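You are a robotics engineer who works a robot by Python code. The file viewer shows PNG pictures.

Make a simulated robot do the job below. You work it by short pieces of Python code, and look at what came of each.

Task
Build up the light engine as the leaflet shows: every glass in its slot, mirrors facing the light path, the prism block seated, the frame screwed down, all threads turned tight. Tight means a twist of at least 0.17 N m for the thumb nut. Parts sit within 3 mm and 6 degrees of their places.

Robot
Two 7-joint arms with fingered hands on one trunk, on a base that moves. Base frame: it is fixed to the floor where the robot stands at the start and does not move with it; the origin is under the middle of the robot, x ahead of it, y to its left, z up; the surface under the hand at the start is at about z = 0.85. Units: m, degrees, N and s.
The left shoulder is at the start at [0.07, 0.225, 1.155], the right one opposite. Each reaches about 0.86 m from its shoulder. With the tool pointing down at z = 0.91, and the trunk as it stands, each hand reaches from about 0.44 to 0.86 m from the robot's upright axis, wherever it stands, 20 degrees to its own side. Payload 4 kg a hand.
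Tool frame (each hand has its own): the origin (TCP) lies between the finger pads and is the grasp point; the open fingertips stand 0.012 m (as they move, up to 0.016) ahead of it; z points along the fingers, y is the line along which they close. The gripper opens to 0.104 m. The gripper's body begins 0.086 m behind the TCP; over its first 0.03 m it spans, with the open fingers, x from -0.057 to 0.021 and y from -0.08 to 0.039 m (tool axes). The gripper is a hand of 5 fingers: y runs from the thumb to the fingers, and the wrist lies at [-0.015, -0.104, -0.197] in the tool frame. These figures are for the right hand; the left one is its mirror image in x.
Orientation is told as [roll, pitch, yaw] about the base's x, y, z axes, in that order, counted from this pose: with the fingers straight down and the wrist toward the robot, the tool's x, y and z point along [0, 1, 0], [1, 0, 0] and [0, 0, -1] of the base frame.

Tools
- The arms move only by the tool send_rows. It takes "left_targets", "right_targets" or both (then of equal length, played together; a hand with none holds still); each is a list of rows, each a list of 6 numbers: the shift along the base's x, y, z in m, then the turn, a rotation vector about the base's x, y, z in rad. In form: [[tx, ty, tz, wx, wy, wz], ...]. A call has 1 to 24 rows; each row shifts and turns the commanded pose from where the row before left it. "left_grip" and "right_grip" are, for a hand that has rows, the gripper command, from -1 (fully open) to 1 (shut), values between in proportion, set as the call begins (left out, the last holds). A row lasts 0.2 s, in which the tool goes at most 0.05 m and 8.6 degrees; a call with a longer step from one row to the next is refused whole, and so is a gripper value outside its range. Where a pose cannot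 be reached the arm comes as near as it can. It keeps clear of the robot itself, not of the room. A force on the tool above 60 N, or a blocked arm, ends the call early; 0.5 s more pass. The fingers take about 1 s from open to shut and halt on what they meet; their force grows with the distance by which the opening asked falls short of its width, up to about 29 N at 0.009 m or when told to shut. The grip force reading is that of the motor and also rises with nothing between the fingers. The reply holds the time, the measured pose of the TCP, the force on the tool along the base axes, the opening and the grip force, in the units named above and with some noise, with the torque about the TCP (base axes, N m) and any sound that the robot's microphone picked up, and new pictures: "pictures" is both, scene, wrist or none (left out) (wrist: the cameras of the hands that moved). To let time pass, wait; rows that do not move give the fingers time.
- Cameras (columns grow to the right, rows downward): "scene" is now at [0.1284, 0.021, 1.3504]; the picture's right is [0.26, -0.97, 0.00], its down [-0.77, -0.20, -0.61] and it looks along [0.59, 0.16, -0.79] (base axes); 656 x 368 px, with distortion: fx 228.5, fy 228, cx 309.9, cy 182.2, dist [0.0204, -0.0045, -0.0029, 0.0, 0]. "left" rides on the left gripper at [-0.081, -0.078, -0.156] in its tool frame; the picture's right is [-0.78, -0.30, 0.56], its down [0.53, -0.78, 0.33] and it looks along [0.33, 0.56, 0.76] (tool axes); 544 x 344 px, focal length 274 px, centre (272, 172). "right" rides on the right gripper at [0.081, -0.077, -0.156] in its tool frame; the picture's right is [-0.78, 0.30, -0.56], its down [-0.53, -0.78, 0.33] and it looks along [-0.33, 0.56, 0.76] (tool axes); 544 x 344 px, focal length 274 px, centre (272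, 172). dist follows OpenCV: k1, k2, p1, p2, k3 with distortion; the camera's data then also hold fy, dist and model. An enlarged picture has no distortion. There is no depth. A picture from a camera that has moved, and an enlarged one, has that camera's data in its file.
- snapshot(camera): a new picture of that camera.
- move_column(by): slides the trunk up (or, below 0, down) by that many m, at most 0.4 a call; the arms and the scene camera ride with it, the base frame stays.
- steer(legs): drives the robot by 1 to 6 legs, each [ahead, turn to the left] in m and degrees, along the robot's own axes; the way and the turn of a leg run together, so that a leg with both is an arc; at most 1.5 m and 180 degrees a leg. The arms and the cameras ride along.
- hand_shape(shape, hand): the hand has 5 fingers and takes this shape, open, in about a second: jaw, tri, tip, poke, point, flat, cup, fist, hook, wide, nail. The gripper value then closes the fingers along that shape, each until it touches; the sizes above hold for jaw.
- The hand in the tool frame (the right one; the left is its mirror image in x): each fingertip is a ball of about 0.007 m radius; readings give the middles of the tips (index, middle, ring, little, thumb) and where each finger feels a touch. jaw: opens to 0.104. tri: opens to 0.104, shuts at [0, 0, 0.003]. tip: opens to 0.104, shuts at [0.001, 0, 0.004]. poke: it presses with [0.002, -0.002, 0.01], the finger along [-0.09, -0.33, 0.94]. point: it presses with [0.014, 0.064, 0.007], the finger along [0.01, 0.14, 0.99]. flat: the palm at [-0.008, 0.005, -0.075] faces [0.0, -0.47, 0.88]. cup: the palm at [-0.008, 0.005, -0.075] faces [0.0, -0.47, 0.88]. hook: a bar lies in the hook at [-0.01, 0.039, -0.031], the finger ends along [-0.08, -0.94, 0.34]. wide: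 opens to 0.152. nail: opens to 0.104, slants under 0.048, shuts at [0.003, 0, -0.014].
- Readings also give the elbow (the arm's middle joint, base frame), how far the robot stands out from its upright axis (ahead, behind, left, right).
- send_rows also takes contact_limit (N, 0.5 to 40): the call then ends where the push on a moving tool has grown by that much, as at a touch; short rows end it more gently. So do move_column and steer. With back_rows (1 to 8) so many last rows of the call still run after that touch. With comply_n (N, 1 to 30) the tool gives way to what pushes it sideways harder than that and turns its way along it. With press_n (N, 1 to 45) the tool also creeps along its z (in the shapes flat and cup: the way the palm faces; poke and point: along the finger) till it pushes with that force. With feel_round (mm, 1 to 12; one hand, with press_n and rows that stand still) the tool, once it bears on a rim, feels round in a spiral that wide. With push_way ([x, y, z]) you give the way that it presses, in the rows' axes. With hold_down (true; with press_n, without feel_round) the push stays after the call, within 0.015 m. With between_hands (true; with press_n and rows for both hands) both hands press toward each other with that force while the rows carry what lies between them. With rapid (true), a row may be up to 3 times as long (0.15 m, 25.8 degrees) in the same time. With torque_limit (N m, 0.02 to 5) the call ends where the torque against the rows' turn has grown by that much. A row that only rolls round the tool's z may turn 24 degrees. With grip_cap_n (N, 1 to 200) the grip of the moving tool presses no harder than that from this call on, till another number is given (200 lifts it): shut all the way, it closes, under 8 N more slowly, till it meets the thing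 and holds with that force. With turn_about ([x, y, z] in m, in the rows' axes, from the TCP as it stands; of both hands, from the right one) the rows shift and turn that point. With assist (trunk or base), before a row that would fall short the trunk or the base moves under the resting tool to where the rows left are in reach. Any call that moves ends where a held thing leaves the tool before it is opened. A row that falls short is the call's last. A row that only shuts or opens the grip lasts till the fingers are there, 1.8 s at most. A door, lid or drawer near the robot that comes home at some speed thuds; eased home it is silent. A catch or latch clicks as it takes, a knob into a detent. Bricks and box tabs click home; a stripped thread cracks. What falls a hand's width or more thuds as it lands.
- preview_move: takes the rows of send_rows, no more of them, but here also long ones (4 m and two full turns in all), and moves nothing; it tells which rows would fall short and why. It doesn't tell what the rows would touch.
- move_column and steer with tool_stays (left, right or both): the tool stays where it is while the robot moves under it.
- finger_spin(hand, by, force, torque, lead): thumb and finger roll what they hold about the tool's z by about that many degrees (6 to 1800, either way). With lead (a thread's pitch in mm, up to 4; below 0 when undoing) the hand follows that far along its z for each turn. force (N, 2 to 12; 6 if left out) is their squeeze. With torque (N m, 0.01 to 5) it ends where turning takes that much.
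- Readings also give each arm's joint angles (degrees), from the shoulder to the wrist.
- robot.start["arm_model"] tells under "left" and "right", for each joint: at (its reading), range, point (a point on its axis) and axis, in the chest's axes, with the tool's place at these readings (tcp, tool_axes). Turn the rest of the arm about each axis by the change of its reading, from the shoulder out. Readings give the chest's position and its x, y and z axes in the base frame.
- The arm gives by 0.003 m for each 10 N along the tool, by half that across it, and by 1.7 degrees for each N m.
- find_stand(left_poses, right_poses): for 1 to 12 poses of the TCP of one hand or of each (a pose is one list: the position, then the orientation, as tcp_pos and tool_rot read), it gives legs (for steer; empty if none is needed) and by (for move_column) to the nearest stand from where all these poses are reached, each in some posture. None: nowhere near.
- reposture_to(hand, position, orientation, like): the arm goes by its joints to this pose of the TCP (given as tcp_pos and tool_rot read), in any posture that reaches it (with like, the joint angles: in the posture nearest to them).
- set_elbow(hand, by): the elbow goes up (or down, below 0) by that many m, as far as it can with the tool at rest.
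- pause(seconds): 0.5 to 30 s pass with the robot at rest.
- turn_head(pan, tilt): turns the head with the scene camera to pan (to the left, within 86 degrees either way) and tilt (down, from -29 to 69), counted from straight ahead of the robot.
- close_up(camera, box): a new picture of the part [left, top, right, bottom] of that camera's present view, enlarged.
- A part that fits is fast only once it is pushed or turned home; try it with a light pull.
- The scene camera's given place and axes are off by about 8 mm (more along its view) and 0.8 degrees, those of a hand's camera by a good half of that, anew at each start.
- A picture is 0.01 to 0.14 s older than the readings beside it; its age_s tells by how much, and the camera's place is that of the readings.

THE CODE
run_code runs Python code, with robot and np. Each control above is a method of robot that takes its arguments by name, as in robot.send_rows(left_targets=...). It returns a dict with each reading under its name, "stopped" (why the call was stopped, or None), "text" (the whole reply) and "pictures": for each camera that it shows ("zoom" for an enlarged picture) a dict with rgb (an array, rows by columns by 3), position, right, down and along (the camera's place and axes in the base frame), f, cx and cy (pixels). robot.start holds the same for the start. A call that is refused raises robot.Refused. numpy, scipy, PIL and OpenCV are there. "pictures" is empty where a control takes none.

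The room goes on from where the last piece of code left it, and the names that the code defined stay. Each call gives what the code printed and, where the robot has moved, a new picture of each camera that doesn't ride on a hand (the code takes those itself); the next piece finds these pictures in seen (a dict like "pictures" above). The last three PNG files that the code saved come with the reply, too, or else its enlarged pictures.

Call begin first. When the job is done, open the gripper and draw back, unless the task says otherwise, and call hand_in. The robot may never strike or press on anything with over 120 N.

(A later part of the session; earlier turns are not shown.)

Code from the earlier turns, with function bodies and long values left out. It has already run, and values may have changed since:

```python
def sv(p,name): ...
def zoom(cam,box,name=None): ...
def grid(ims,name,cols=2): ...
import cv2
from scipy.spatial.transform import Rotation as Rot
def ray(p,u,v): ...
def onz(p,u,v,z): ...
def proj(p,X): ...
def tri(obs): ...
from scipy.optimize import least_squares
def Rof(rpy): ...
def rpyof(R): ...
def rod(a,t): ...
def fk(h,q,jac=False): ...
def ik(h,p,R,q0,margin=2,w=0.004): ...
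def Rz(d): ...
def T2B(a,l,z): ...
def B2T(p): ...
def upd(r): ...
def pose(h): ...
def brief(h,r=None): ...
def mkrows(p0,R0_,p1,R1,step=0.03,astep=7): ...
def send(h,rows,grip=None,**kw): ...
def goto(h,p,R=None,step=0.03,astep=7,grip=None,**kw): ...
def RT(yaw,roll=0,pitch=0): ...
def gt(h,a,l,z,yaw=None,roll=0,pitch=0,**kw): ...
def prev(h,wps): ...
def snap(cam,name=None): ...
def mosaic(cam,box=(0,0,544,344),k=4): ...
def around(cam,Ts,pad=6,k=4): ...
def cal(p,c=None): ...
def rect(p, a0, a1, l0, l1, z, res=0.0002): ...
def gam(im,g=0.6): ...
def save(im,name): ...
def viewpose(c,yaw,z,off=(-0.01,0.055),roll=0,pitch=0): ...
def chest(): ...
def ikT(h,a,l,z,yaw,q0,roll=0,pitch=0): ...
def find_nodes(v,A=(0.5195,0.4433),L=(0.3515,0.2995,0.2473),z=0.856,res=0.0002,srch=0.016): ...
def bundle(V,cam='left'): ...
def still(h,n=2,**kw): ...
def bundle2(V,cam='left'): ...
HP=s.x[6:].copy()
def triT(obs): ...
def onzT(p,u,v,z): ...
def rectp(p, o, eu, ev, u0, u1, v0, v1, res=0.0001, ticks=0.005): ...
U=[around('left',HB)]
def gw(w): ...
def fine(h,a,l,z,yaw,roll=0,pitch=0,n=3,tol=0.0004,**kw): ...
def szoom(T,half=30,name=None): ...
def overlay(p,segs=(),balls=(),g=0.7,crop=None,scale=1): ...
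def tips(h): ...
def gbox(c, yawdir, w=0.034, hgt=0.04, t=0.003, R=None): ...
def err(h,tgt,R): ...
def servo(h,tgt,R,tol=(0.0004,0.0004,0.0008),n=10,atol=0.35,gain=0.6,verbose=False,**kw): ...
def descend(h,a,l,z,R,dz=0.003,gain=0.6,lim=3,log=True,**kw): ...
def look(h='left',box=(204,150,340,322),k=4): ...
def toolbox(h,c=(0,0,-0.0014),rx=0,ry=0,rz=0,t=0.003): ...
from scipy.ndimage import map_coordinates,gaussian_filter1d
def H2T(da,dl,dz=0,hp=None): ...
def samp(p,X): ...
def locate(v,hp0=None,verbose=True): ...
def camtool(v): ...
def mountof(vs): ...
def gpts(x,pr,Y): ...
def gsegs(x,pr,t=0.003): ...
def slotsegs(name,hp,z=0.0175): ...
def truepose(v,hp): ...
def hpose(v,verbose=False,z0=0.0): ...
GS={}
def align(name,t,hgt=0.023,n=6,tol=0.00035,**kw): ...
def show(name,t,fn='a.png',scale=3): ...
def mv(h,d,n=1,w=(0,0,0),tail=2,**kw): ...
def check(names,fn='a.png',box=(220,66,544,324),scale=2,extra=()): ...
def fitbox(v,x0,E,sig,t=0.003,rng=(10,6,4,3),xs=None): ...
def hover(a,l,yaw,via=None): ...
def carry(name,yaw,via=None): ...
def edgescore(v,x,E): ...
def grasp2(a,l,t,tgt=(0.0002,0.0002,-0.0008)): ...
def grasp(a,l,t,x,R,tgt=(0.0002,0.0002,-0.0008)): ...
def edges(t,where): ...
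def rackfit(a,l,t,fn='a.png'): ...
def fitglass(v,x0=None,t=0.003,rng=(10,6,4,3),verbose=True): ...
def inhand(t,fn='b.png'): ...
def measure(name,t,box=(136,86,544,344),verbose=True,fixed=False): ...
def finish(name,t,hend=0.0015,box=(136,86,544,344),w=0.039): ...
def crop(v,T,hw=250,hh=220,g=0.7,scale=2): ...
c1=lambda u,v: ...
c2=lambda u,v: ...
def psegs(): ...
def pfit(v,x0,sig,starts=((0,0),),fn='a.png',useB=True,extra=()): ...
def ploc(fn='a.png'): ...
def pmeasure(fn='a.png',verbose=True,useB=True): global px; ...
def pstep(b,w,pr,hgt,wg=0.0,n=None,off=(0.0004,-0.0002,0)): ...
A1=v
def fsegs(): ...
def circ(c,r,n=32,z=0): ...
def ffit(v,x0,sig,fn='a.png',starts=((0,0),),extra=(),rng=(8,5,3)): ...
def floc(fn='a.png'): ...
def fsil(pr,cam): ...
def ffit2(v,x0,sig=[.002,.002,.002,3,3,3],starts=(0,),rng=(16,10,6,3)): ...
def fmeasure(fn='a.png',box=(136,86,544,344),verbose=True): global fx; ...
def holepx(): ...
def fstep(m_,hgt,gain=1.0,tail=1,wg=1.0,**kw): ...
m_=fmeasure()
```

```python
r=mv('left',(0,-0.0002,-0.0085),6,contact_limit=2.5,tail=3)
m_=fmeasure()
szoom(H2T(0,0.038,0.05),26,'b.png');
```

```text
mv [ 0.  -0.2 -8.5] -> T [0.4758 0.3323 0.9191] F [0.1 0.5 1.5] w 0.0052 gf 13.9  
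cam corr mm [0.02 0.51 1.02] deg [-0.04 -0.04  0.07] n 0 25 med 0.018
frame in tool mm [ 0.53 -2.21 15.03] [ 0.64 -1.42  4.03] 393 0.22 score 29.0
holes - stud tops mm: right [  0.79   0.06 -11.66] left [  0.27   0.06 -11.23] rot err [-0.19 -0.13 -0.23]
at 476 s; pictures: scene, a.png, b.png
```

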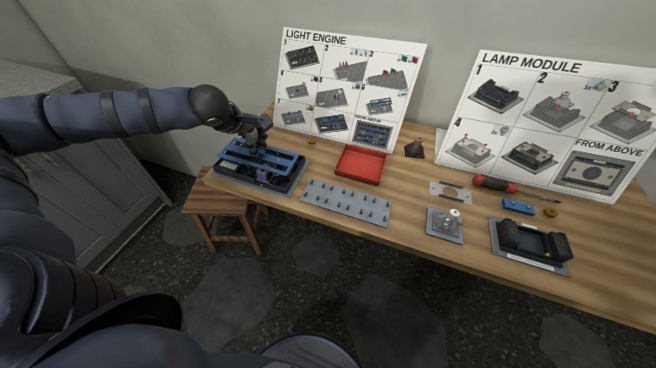

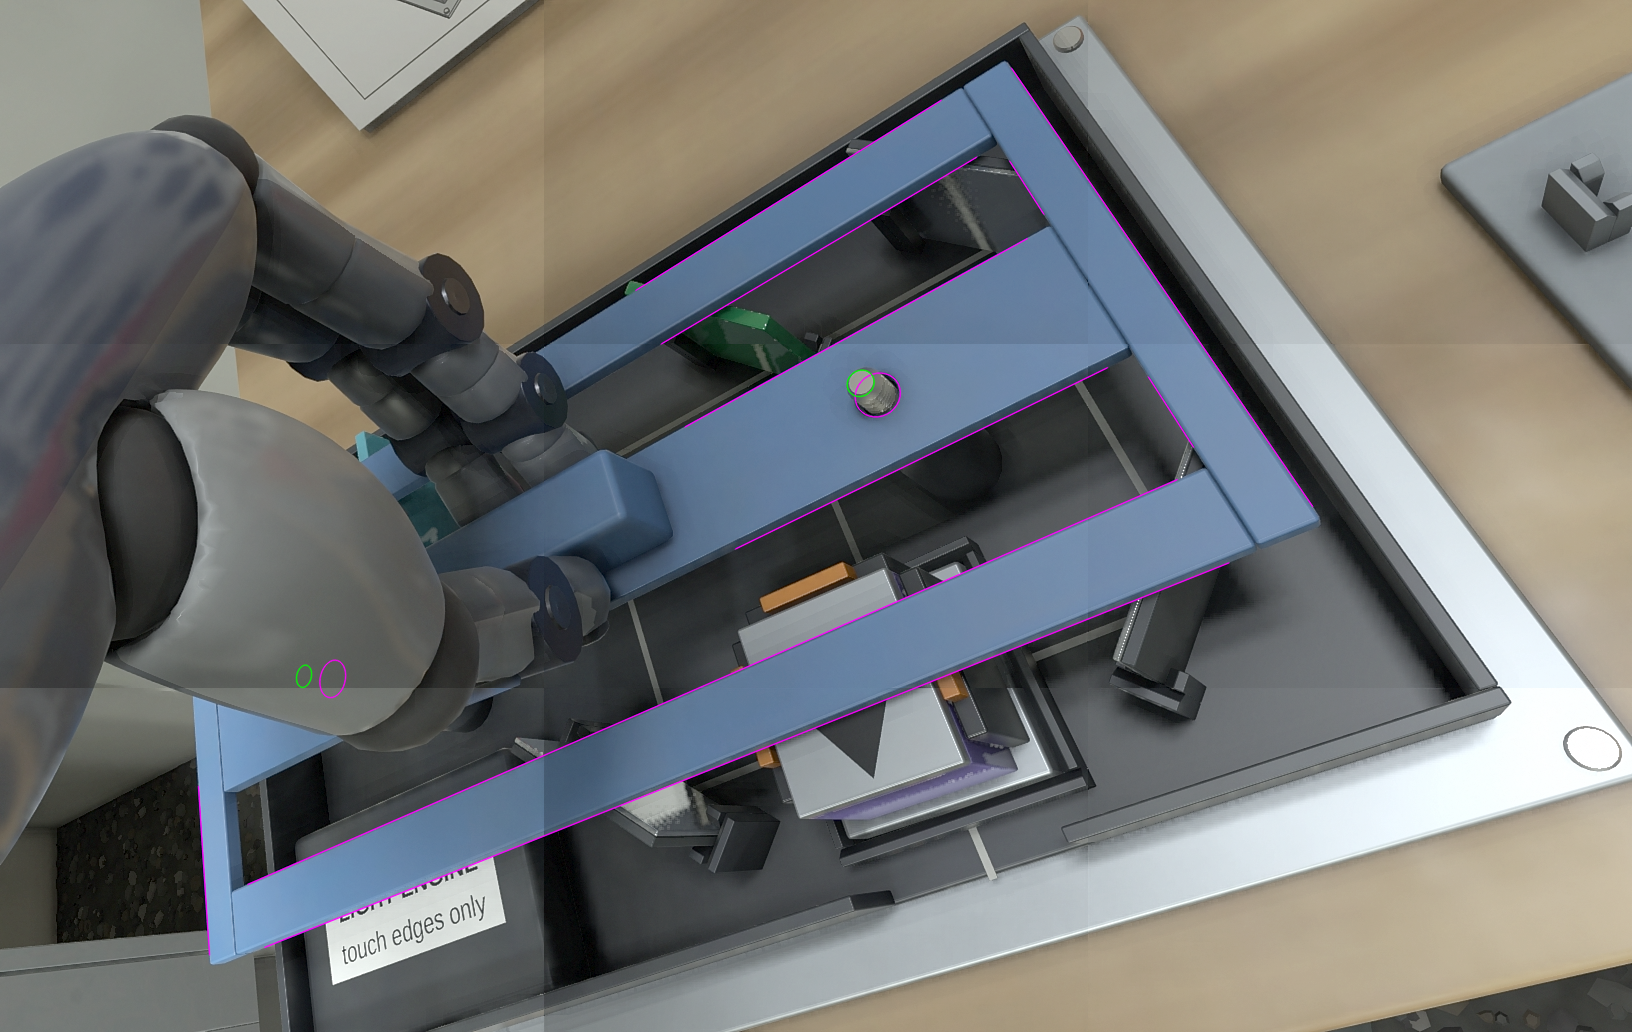

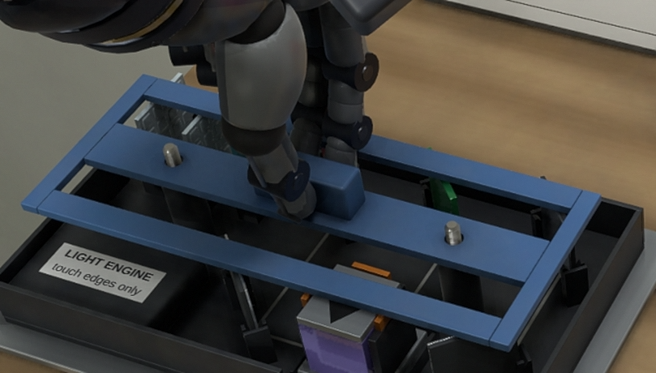

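```python
r=still('left',5,grip=gw(0.028));brief('left')
mv('left',(0,0,0.02),4,contact_limit=3);mv('left',(0,0,0.045),3)
r=upd(robot.hand_shape(shape='tip',hand='left'))
gt('left',0.55,0.33,0.98,0,grip=gw(0.036));still('left',4);brief('left')
N1=hpose(mosaic('left',(136,0,544,344)),True)
save(gam(N1['rgb'],0.7),'a.png')
```

```text
left T [0.4777 0.3328 0.9155] rpyT [ 1.7 -0.7  4.1] F [-0.7  0.4 -0.1] w 0.0249 gf 0.1 q [93.2, 73.8, -101.1, 117.5, 54.4, -60.8, 58.6] | stop: None []
 mv [ 0.  0. 20.] -> T [0.4764 0.3328 0.9363] F [-0.2 -0.  -0.7] w 0.0249 gf 0.0  
 mv [ 0.  0. 45.] -> T [0.4767 0.3325 0.9816] F [ 0.1 -0.4  0.4] w 0.0249 gf 0.0  
left T [0.5494 0.3313 0.9802] rpyT [0.3 0.1 0.1] F [ 0.1  0.4 -0.9] w 0.0378 gf 0.1 q [99.4, 64.5, -97.6, 100.4, 70.0, -61.3, 42.3] | stop: None []
cam corr mm [ 0.    0.17 -1.05] deg [-0.07  0.    0.01] n 0 13 med 0.030
at 484 s; pictures: scene, a.png
```

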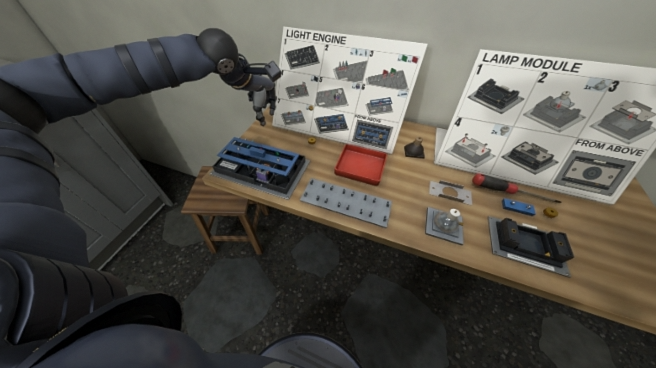

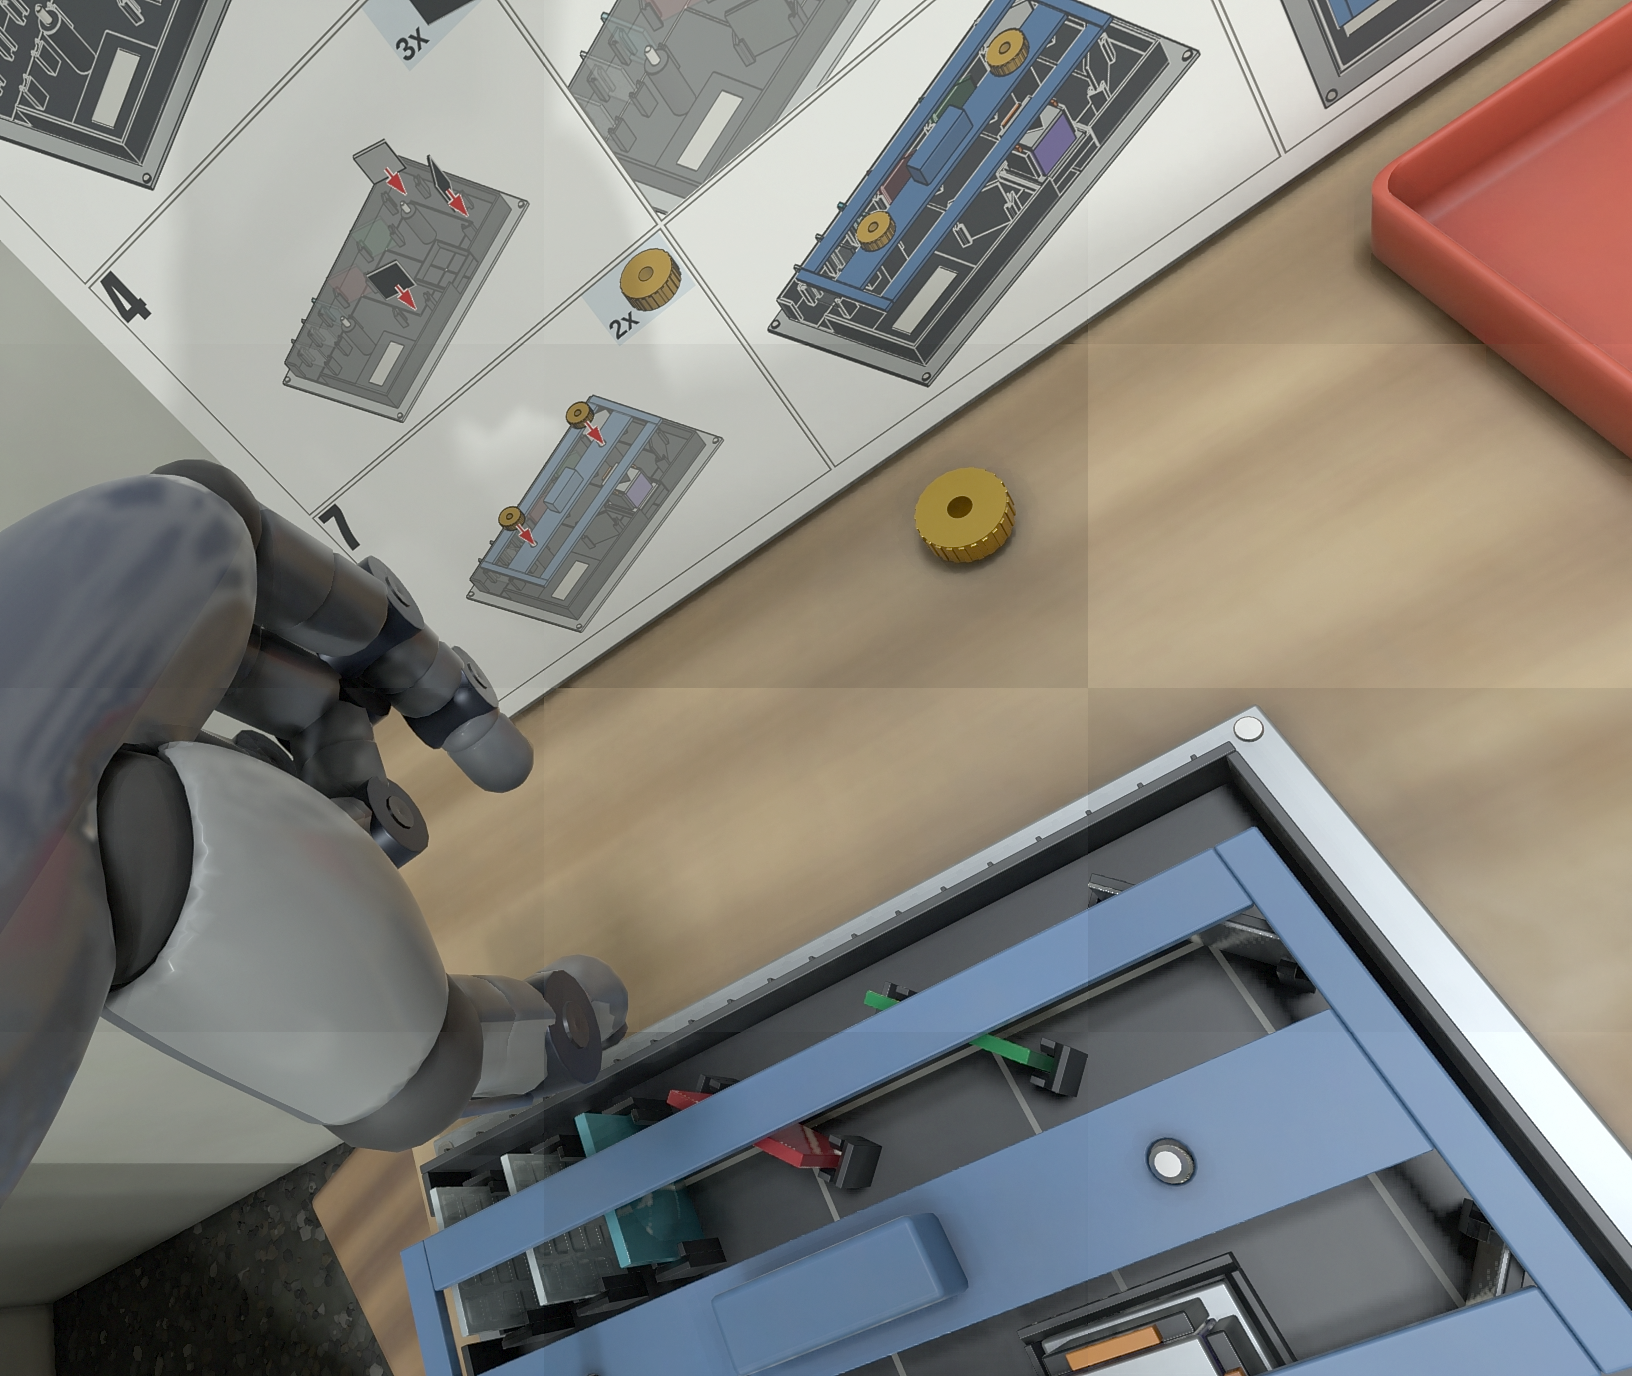

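```python
U0=hpose(U[0])
NT,e=triT([(U0,494,138),(A1,857,237),(N1,959,506)]);print(NT,e)
print('leaflet foot',onzT(N1,1000,375,0.85),onzT(N1,700,583,0.85))
print('leaflet pt',triT([(N1,646,274),(A1,558,122)]),triT([(N1,511,516),(A1,489,364)]))
ims=[rectp(v,NT,(0,-1,0),(1,0,0),-0.02,0.02,-0.02,0.02,res=0.00008) for v in (N1,U0,A1)]
ims+=[rectp(v,(NT[0],NT[1],0.85),(0,-1,0),(1,0,0),-0.02,0.02,-0.02,0.02,res=0.00008) for v in (N1,U0,A1)]
grid(ims,'a.png',3)
```

```text
[0.6347 0.2319 0.8641] [0.2 0.3 0.1]
leaflet foot [0.6729 0.2012 0.85  ] [0.673  0.3076 0.85  ]
leaflet pt (array([0.7117, 0.2641, 0.9304]), array([0.4, 0.4])) (array([0.6975, 0.339 , 0.9027]), array([0.4, 0.4]))
at 484 s; pictures: a.png
```

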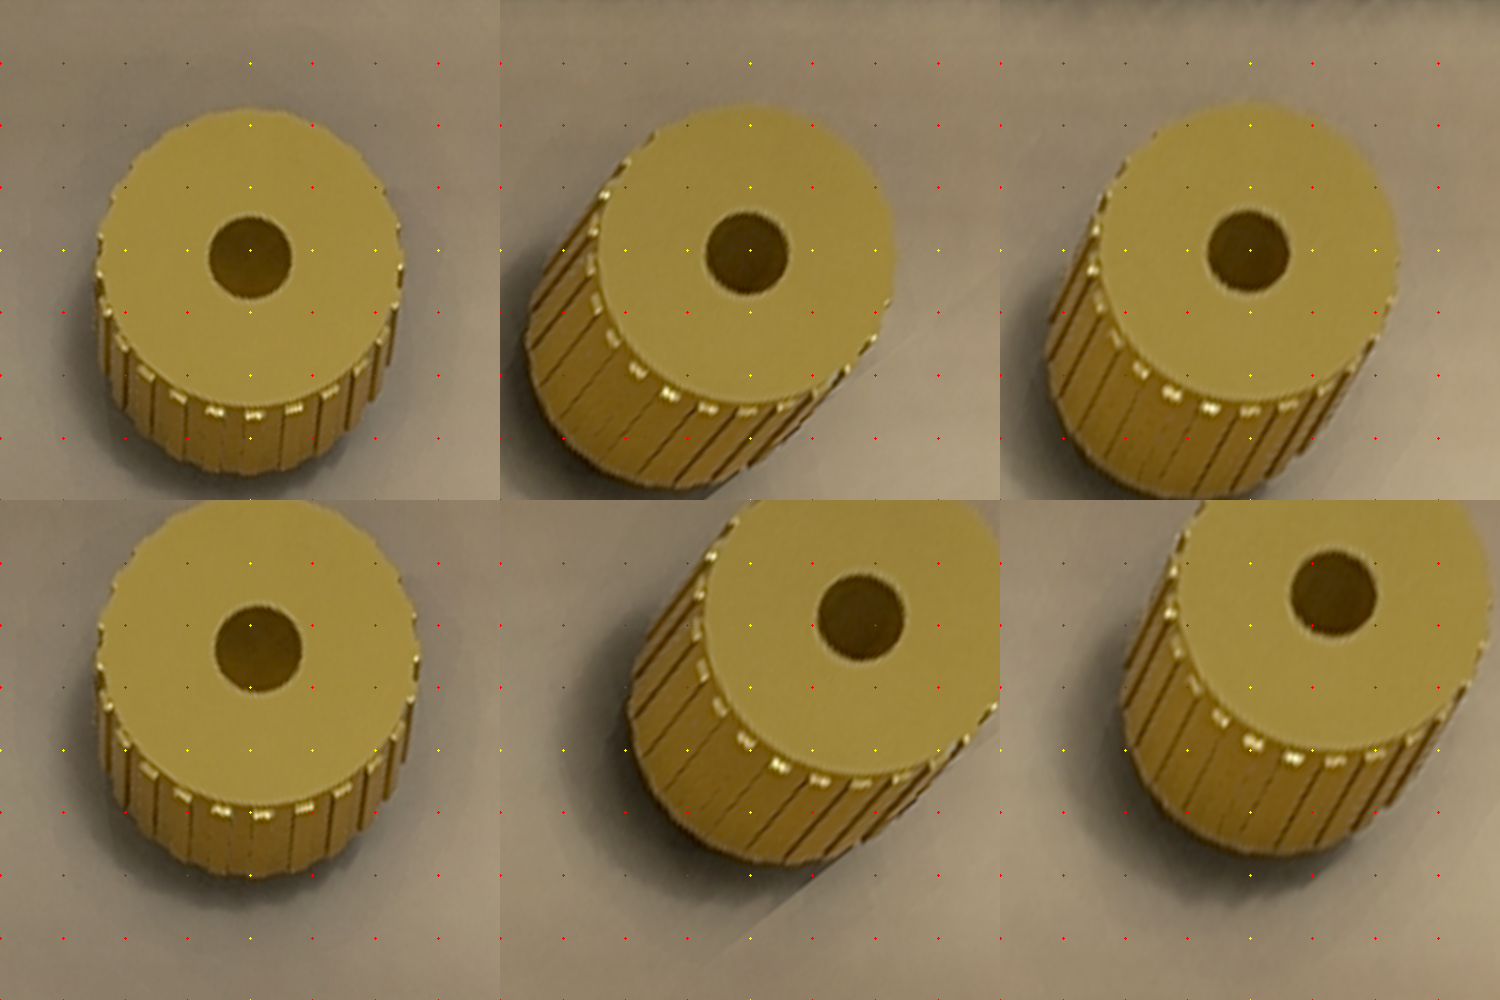

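```python
def arcs(r,z,a0,a1,n):
    t=np.radians(np.linspace(a0,a1,n+1));P=[(r*np.cos(a),r*np.sin(a),z) for a in t];return list(zip(P[:-1],P[1:]))
def nedges(hand):
    # tool axes: camera looks from -x,-y
    E=arcs(0.0033,0,0,360,12)
    E+=arcs(0.012,0,-30,60 if hand else 120,9 if hand else 15)+(arcs(0.012,0,115,135,2) if hand else [])
    E+=arcs(0.012,0.010,150,215,7)
    return E
def nfit(v,x0,sig,hand,fn='a.png',starts=((0,0),),extra=()):
    E=nedges(hand);C=[]
    for dx,dy in starts:
        x,n,md=fitbox(v,x0,E,sig,rng=(8,5,3),xs=np.array(x0)+[dx,dy,0,0,0,0]);C.append((edgescore(v,x,E),x,n,md))
    sc,x,n,md=max(C,key=lambda c:c[0]);pr=camtool(v)
    print('nut in tool mm',(x[:3]*1000).round(2),x[3:5].round(1),'prior',(np.array(x0[:3])*1000).round(1),n,'%.2f score %.1f'%(md,sc))
    if fn: save(overlay(v,[(gpts(x,pr,e),(255,0,255)) for e in E]+list(extra),crop=(gpts(x,pr,[0,0,0.005])[0],480,400),scale=3),fn)
    return x,pr[1]
S4=[(a,b) for a in (-.001,.001) for b in (-.001,.001)]
def nloc(NT,fn='a.png',hand=False):
    v=mosaic('left',(204,130,340,302));p,R=camtool(v)
    return nfit(v,np.r_[R.T@(T2B(*NT)-p),0,0,0],[.0015,.0015,.0004,0.3,0.3,0.01],hand,fn,S4)
print(prev('left',[(NT[0],NT[1],0.95,35),(NT[0],NT[1],0.863,35)]).split('\n')[0])
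gt('left',NT[0]-0.01,NT[1],0.95,35,grip=gw(0.033));gt('left',NT[0],NT[1],0.91,35,step=0.01,contact_limit=3);still('left')
gt('left',NT[0],NT[1],0.885,35,step=0.006,contact_limit=3);still('left');brief('left')
x,R=nloc(NT)
szoom((NT[0],NT[1],0.90),24,'b.png');
```

```text
every row is in reach
left T [0.6341 0.2314 0.8831] rpyT [ 0.   0.  35.4] F [-0.   0.2  0.2] w 0.0313 gf 0.0 q [89.9, 32.6, -102.7, 77.4, 54.6, -74.3, 90.0] | stop: None []
nut in tool mm [ 0.52  0.76 20.68] [0.  0.1] prior [-0.4  1.5 20. ] 68 0.36 score 26.2
at 491 s; pictures: scene, a.png, b.png
```

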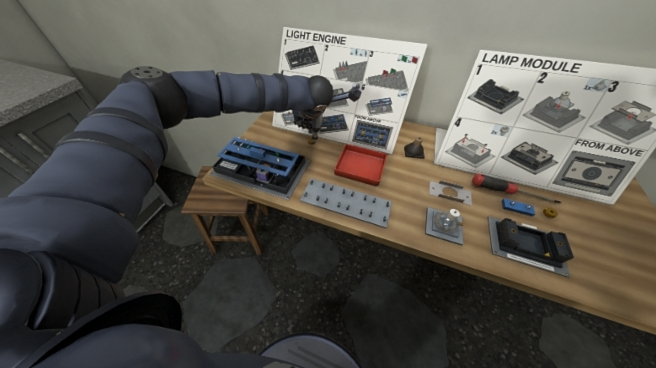

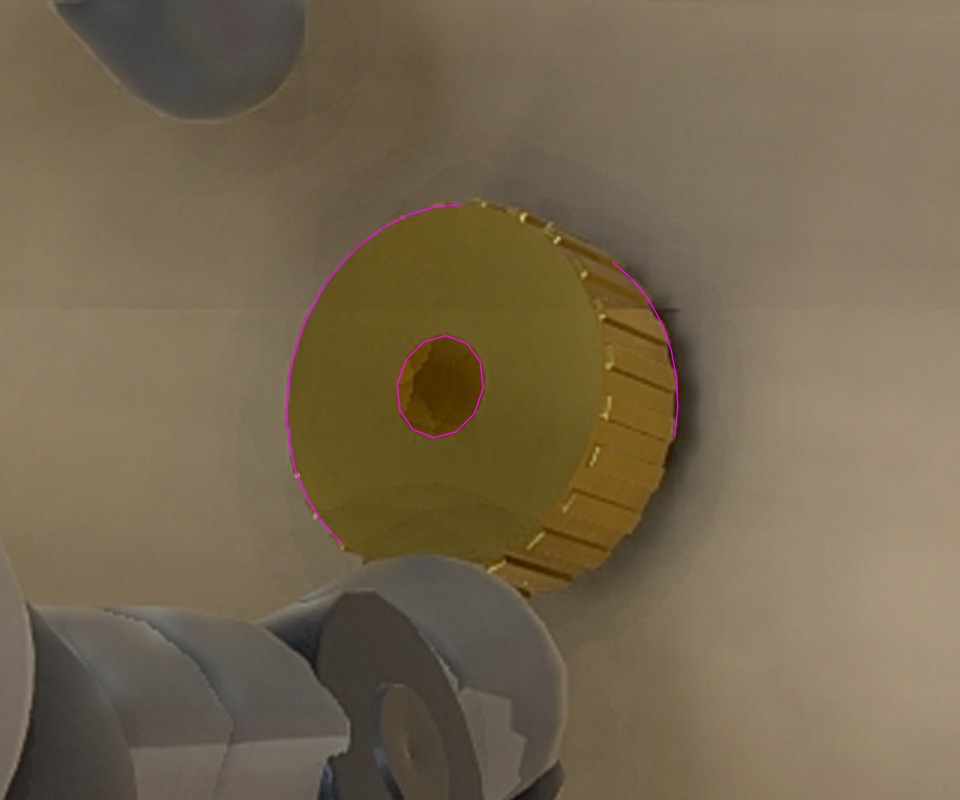

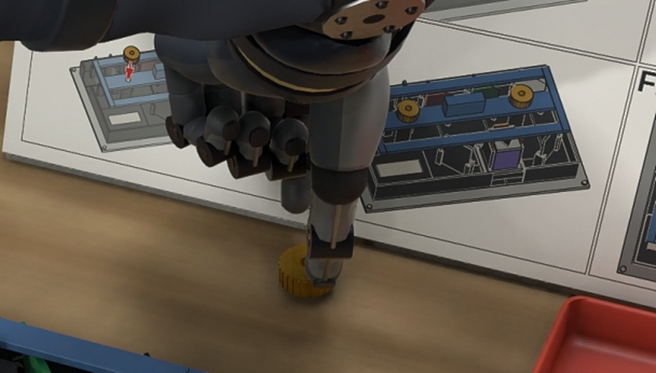

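```python
def ngrasp(NT,x,R,tg=(-0.0002,0,-0.0008)):
    tg=np.array(tg);d=B2T(R@(x[:3]-tg))
    mv('left',(d[0],d[1],-0.004),2,contact_limit=3,tail=1)
    r=mv('left',(0,0,d[2]+0.004),6,contact_limit=2.5)
    if r['stopped']: return False
    for i in range(4):
        x,R=nloc(NT,hand=True);e=x[:3]-tg
        if abs(e[0])<0.0005 and abs(e[1])<0.001 and abs(e[2])<0.0009: break
        if np.abs(e).max()>0.003: print('too far');return False
        r=mv('left',B2T(R@e)*0.9,1,contact_limit=2.5)
        if r['stopped']: return False
    r=send('left',[[0]*6]*4,grip=1,grip_cap_n=6);print('closed',r['left_grip_width'],r['left_finger_force'],r.get('left_touch'))
    r=send('left',[[0,0,0.002,0,0,0]]*3+[[0,0,0.006,0,0,0]]*4+[[0]*6]*2);brief('left')
    return True
def nhand(fn='b.png',x0=(0,0,-0.001,0,0,0),v=None,extra=()):
    v=v or mosaic('left',(204,130,340,302))
    return nfit(v,np.array(x0,float),[.001,.001,.0007,3,3,0.01],True,fn,S4,extra)[0]
ok=ngrasp(NT,x,R);print(ok)
if ok: nx=nhand()
```

```text
mv [ 0.2  1.1 -4. ] -> T [0.6341 0.2328 0.8812] F [ 0.1 -0.3 -0.2] w 0.0313 gf 0.1  
 mv [  0.    0.  -17.5] -> T [0.6347 0.2328 0.8637] F [-0.3  0.1  0.2] w 0.0313 gf 0.0  
nut in tool mm [-0.78  0.14 -0.05] [0. 0.] prior [-0.1  0.2 -0.7] 60 0.53 score 23.9
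 mv [ 0.4 -0.4 -0.7] -> T [0.6349 0.2329 0.8619] F [ 0.  -0.4  0.1] w 0.0313 gf 0.0  
nut in tool mm [-0.24  0.05 -1.27] [0.1 0. ] prior [ 0.8 -0.1 -1.7] 60 0.53 score 24.2
closed 0.021 6.5 [[0.0001, 0.012, 0.0034], None, None, None, [0.0002, -0.0118, 0.003]]
left T [0.6358 0.2336 0.8918] rpyT [ 0.   0.  35.4] F [ 0.   0.1 -0.8] w 0.0195 gf 6.1 q [89.0, 33.0, -100.6, 77.4, 53.7, -75.2, 89.0] | stop: None ['left_touch: [[-0.0002, 0.0118, 0.0041], -, -, -, [-0.0005, -0.0122, 0.0031]]']
True
nut in tool mm [ 0.35  2.02 -0.16] [2.4 0.4] prior [ 0.  0. -1.] 60 0.47 score 25.3
at 498 s; pictures: scene, a.png, b.png
```

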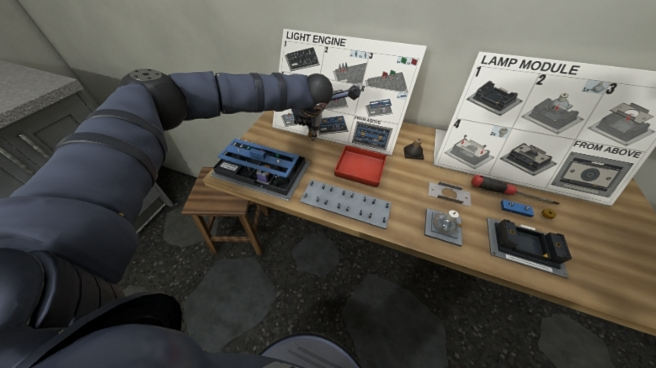

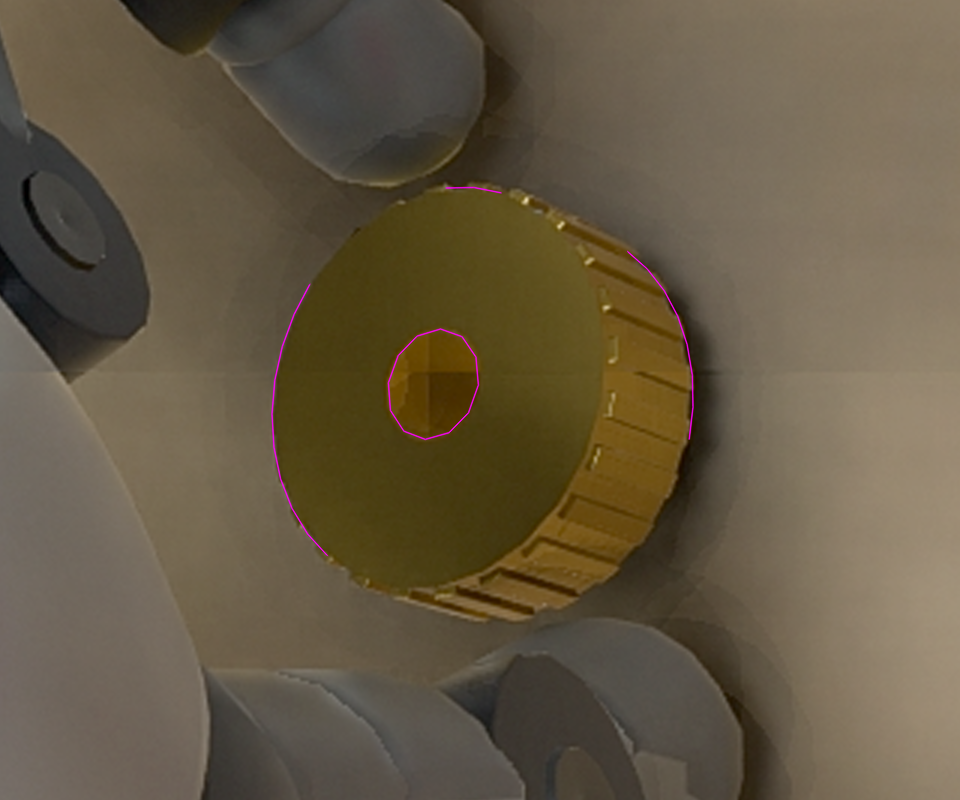

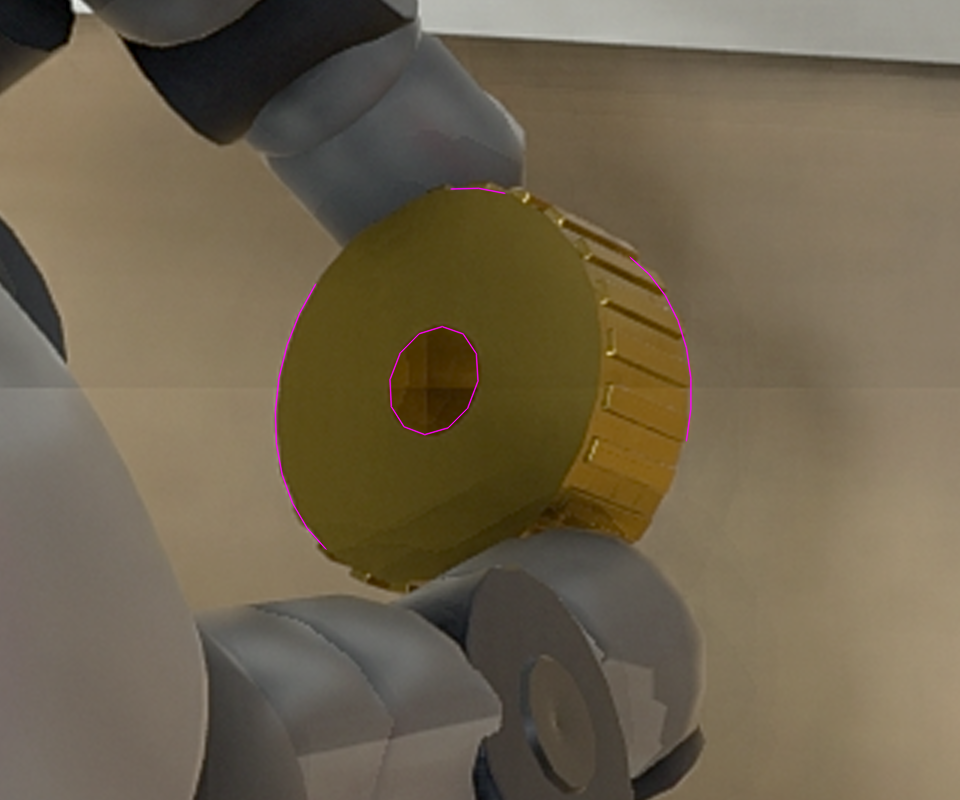

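```python
def chroma(v):
    im=cv2.GaussianBlur(v['rgb'].astype(np.float32),(0,0),0.7);b=(im[...,2]-im[...,0])/(im[...,2]+im[...,0]+12)
    c=np.clip((b-0.08)/0.12,0,1)*120;w=dict(v);w['rgb']=np.repeat(c[...,None],3,2);return w
def fall(c):
    E=[]
    for y,sgn in ((-0.044,-1),(-0.032,1),(-0.012,-1),(0.012,1),(0.032,-1),(0.044,1)):
        z=0.003 if (c[1]-y)*sgn>0 else 0
        E+=[((-0.096,y,z),(0.096,y,z))] if abs(y)>0.02 else [((-0.096,y,z),(-0.04,y,z)),((0.04,y,z),(0.096,y,z))]
    for s in (-1,1):
        z=0.003 if (c[0]-s*0.108)*s>0 else 0;E.append(((s*0.108,-0.042,z),(s*0.108,0.042,z)))
        z=0.003 if (c[0]-s*0.1)*s<0 else 0;E+=[((s*0.1,-0.028,z),(s*0.1,-0.016,z)),((s*0.1,0.016,z),(s*0.1,0.028,z))]
    return E
FW=(T2B(*H2T(0,0.038,0.044)),RT(np.degrees(HP[3])))
def fpose(v,verbose=True):
    """picture with its camera pose solved from the frame, taken as fixed at FW"""
    q=cal(v);E=fall((q['position']-FW[0])@FW[1]);im=chroma(v)['rgb'][...,0];x=np.zeros(6)
    def cam(x):
        Q=Rot.from_rotvec(x[3:]).as_matrix();w=dict(q);w['position']=q['position']+x[:3]
        for k in ('right','down','along'): w[k]=Q@np.array(q[k])
        return w
    for R_ in (16,8,4,3):
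        obs=[];c_=cam(x)
        for e0,e1 in E:
            e0=FW[0]+FW[1]@np.array(e0);e1=FW[0]+FW[1]@np.array(e1);n=max(2,int(np.linalg.norm(e1-e0)/0.002))
            a,b=proj(c_,[e0,e1]);d=(b-a)/np.linalg.norm(b-a);nr=np.array([-d[1],d[0]])
            Y=e0+(e1-e0)*((np.arange(n)+.5)/n)[:,None];C=proj(c_,Y);o=np.arange(-R_-2,R_+2.01,0.25)
            for y,c in zip(Y,C):
                if not(20<c[0]<im.shape[1]-20 and 20<c[1]<im.shape[0]-20): continue
                P=c-0.5+o[:,None,None]*nr+np.arange(-3,3.1)[None,:,None]*d
                g=np.abs(gaussian_filter1d(map_coordinates(im,[P[...,1],P[...,0]],order=1).mean(1),3,order=1));g[:8]=0;g[-8:]=0;i=g.argmax()
                if g[i]>5: obs.append((y,c+o[i]*nr,nr))
        Ys,Cs,Ns=[np.array([o[k] for o in obs]) for k in range(3)]
        f=lambda x:np.r_[((proj(cam(x),Ys)-Cs)*Ns).sum(1),x[:3]/0.001*2,x[3:]/0.003*2]
        s=least_squares(f,x,x_scale=0.001,loss='soft_l1' if R_>8 else 'cauchy',f_scale=1.0);x=s.x
    Q=Rot.from_rotvec(x[3:]).as_matrix();w=dict(v)
    for k in ('right','down','along'): w[k]=Q@np.array(v[k])
    w['position']=q['position']+x[:3]+Q@(np.array(v['position'])-q['position'])
    if verbose: print('frame-based cam corr mm',(B2T(x[:3])*1000).round(2),'deg',np.degrees(B2T(x[3:])).round(2),'n',len(obs),'med %.2f'%np.median(np.abs(s.fun[:-6])))
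    w['E']=[(np.array([FW[0]+FW[1]@np.array(p) for p in e]),(255,0,255)) for e in E]
    return w
STUD={'R':H2T(0,-0.026,0.053),'L':H2T(0,0.102,0.053)}
gt('left',0.62,0.235,0.96);gt('left',STUD['R'][0],STUD['R'][1],0.96,10,step=0.02);still('left')
gt('left',STUD['R'][0],STUD['R'][1],0.95,10,step=0.005);still('left');brief('left')
v=fpose(mosaic('left',(136,86,544,344)));K1=v
save(overlay(v,v['E']+[(np.array([T2B(*p) for p in circ(s,0.0022,z=s[2])]),(0,255,0)) for s in STUD.values()]),'a.png')
n1=fpose(N1)
grid([rectp(k,STUD['R'],(0,-1,0),(1,0,0),-0.01,0.01,-0.01,0.01,res=0.00004,ticks=0.002) for k in (K1,n1)],'b.png')
```

```text
left T [0.4741 0.2694 0.9498] rpyT [ 0.2 -0.2 10.1] F [-0.4  0.5 -0.3] w 0.0197 gf 6.0 q [94.8, 65.0, -98.4, 121.4, 53.9, -72.7, 73.8] | stop: None ['left_touch: [[0.0003, 0.012, 0.0038], -, -, -, [0.0004, -0.0118, 0.0033]]']
frame-based cam corr mm [-0.46  1.25 -1.11] deg [-0.17  0.04 -0.05] n 413 med 0.74
frame-based cam corr mm [-0.86  0.36 -0.98] deg [-0.02 -0.04 -0.05] n 325 med 0.76
at 503 s; pictures: scene, a.png, b.png
```

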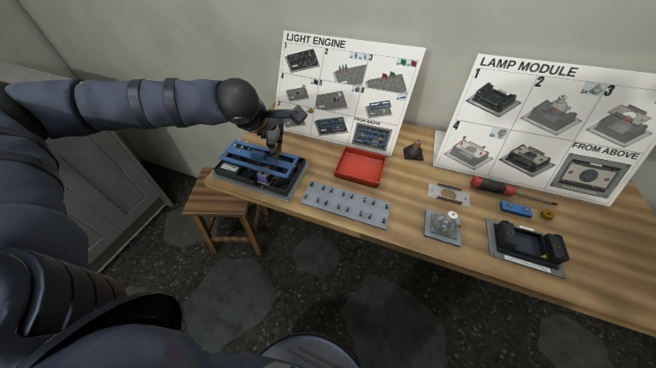

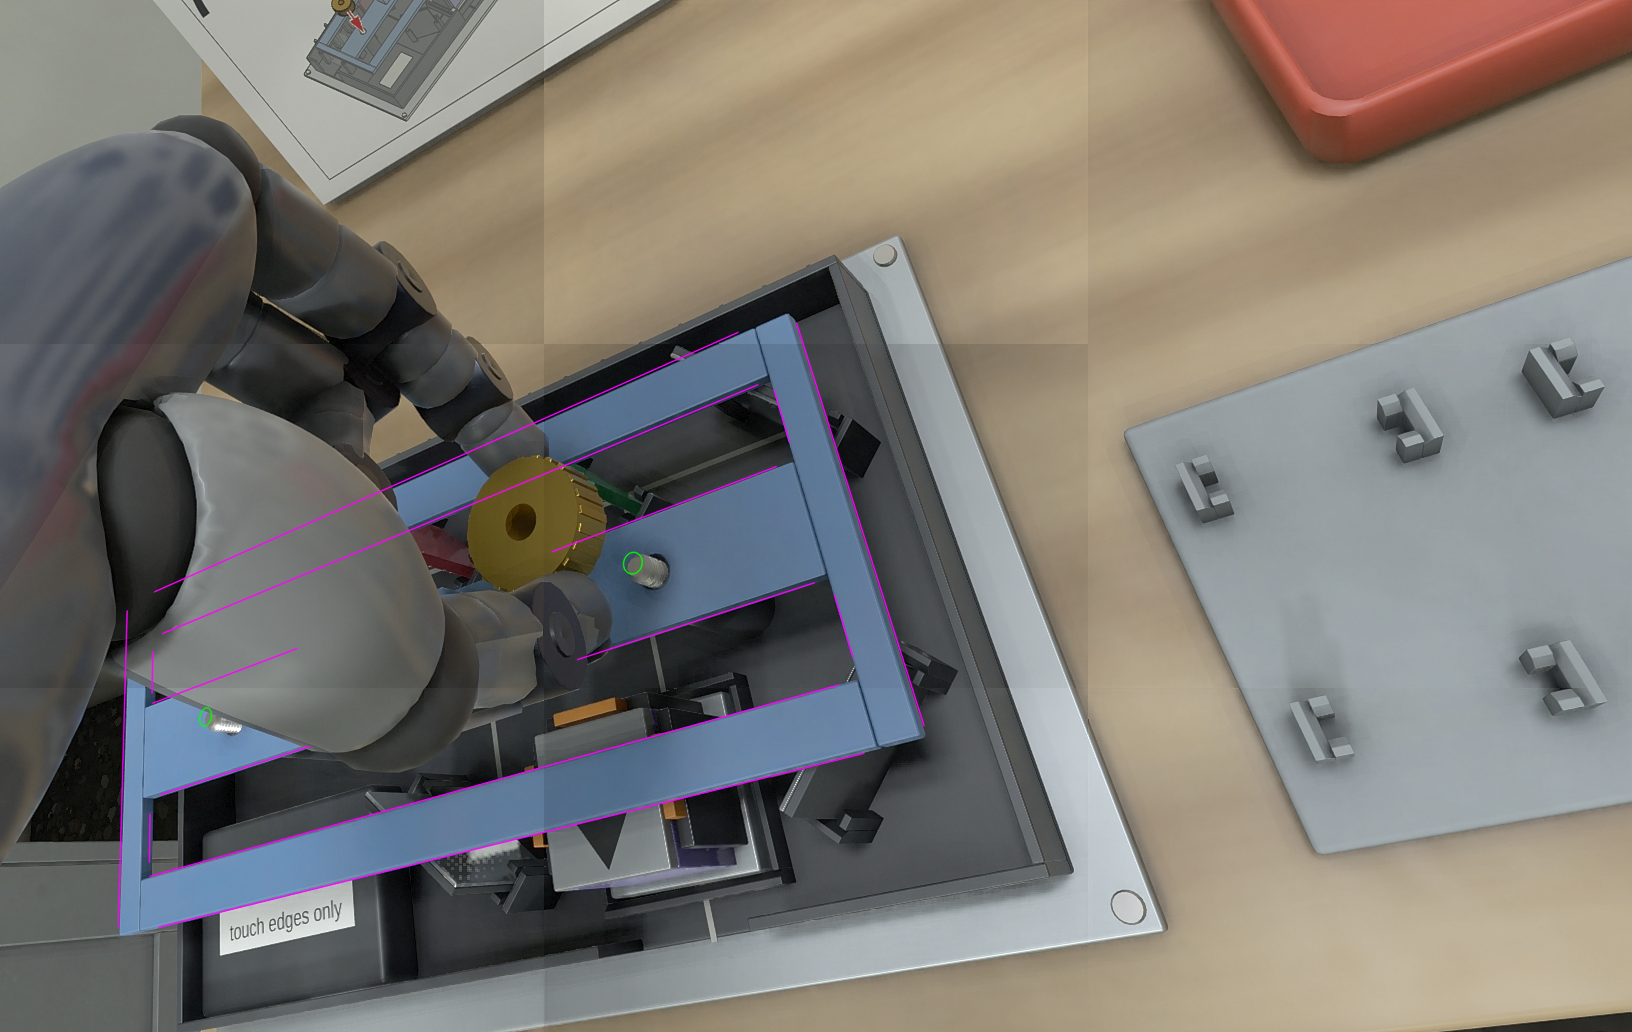

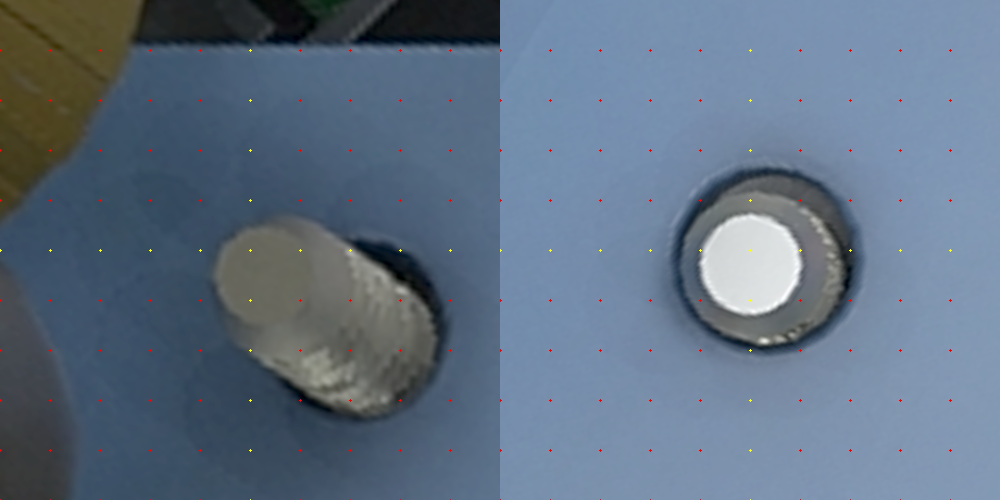

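```python
a_=[onzT(k,*proj(cal(k),T2B(*(STUD['R']+np.array([-(w_-250)*0.00004,-(u_-250)*0.00004,0]))))[0],0.9) for k,(u_,w_) in ((K1,(265,274)),(n1,(251,265)))]
obs=[(k,*proj(cal(k),T2B(*(STUD['R']+np.array([-(w_-250)*0.00004,-(u_-250)*0.00004,0]))))[0]) for k,(u_,w_) in ((K1,(265,274)),(n1,(251,265)))]
SR,e=triT(obs);print(SR-STUD['R'],e)
NH=0.014
def nmeasure(S,fn='a.png',z=-0.0013,verbose=False):
    global nx
    v=fpose(mosaic('left',(136,86,408,344)),verbose);GS['v']=v
    ex=[(np.array([T2B(*p) for p in circ(S,0.002,z=S[2])]),(0,255,0))]
    nx=nfit(v,np.array([nx[0],nx[1],z,0,0,0]),[.002,.002,.0001,2,2,0.01],True,fn,S4,ex)[0];pr=camtool(v)
    top=B2T(gpts(nx,pr,[0,0,0])[0]);ax=B2T(pr[1][:,2]);b=top+ax*NH
    w=np.cross(ax,[0,0,-1.])
    print('nut bottom - stud tip mm',((b-S)*1000).round(2),'tool tilt err',np.degrees(w).round(1),'tcp - stud',((B2T(pr[0])-S)*1000).round(1))
    return b,w,pr
nx=np.array([-0.0002,0.0003,-0.0013,0,0,0])
def nalign(S,hgt=0.002,n=5):
    for i in range(n):
        b,w,pr=nmeasure(S);e=S+[0,0,hgt]-b
        if np.linalg.norm(e[:2])<0.0004 and abs(e[2])<0.001: return True
        r=mv('left',e,max(1,int(np.ceil(np.linalg.norm(e)/0.004))),np.degrees(w) if np.linalg.norm(w)>0.008 else (0,0,0),contact_limit=2.5)
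        if r['stopped']: return False
    return False
print(nalign(SR,0.0025))
szoom(SR,14,'b.png');
```

```text
[-0.0005  0.0001 -0.0015] [0. 0.]
nut in tool mm [-0.06  0.59 -1.29] [0.2 0.2] prior [-0.2  0.3 -1.3] 60 0.50 score 29.6
nut bottom - stud tip mm [ 1.32  0.74 26.11] tool tilt err [-0.1  0.1  0. ] tcp - stud [ 0.7  0.7 38.8]
 mv [ -1.3  -0.7 -23.6] -> T [0.4726 0.2692 0.9255] F [-0.1 -0.2 -0.4] w 0.0197 gf 6.0  
nut in tool mm [-0.06  0.53 -1.27] [-0.1 -0. ] prior [-0.1  0.6 -1.3] 60 0.44 score 29.6
nut bottom - stud tip mm [-1.07  0.42  2.14] tool tilt err [-0.2  0.3  0. ] tcp - stud [-1.7  0.4 14.9]
 mv [ 1.1 -0.4  0.4] -> T [0.4736 0.2692 0.9267] F [-0.5 -0.3 -0.4] w 0.0197 gf 5.9  
nut in tool mm [-0.02  0.57 -1.28] [ 0.1 -0.3] prior [-0.1  0.5 -1.3] 60 0.47 score 29.6
nut bottom - stud tip mm [ 0.71 -0.2   3.12] tool tilt err [-0.1  0.2  0. ] tcp - stud [ 0.1 -0.3 15.8]
 mv [-0.7  0.2 -0.6] -> T [0.4717 0.2683 0.925 ] F [-0.2 -0.1 -0.3] w 0.0197 gf 5.7  
nut in tool mm [-0.01  0.56 -1.26] [0.3 0.1] prior [-0.   0.6 -1.3] 60 0.50 score 29.5
nut bottom - stud tip mm [-0.38 -0.56  1.79] tool tilt err [-0.2  0.3  0. ] tcp - stud [-1.  -0.7 14.5]
 mv [0.4 0.6 0.7] -> T [0.4724 0.2705 0.9262] F [ 0.1  0.2 -0.4] w 0.0197 gf 5.9  
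nut in tool mm [-0.07  0.54 -1.27] [0.4 0.2] prior [-0.   0.6 -1.3] 60 0.50 score 29.7
nut bottom - stud tip mm [-0.56  0.44  2.6 ] tool tilt err [-0.1  0.3  0. ] tcp - stud [-1.2  0.4 15.3]
 mv [ 0.6 -0.4 -0.1] -> T [0.4724 0.2704 0.9262] F [-0.  -0.1  0.1] w 0.0197 gf 5.4  
False
at 508 s; pictures: scene, a.png, b.png
```

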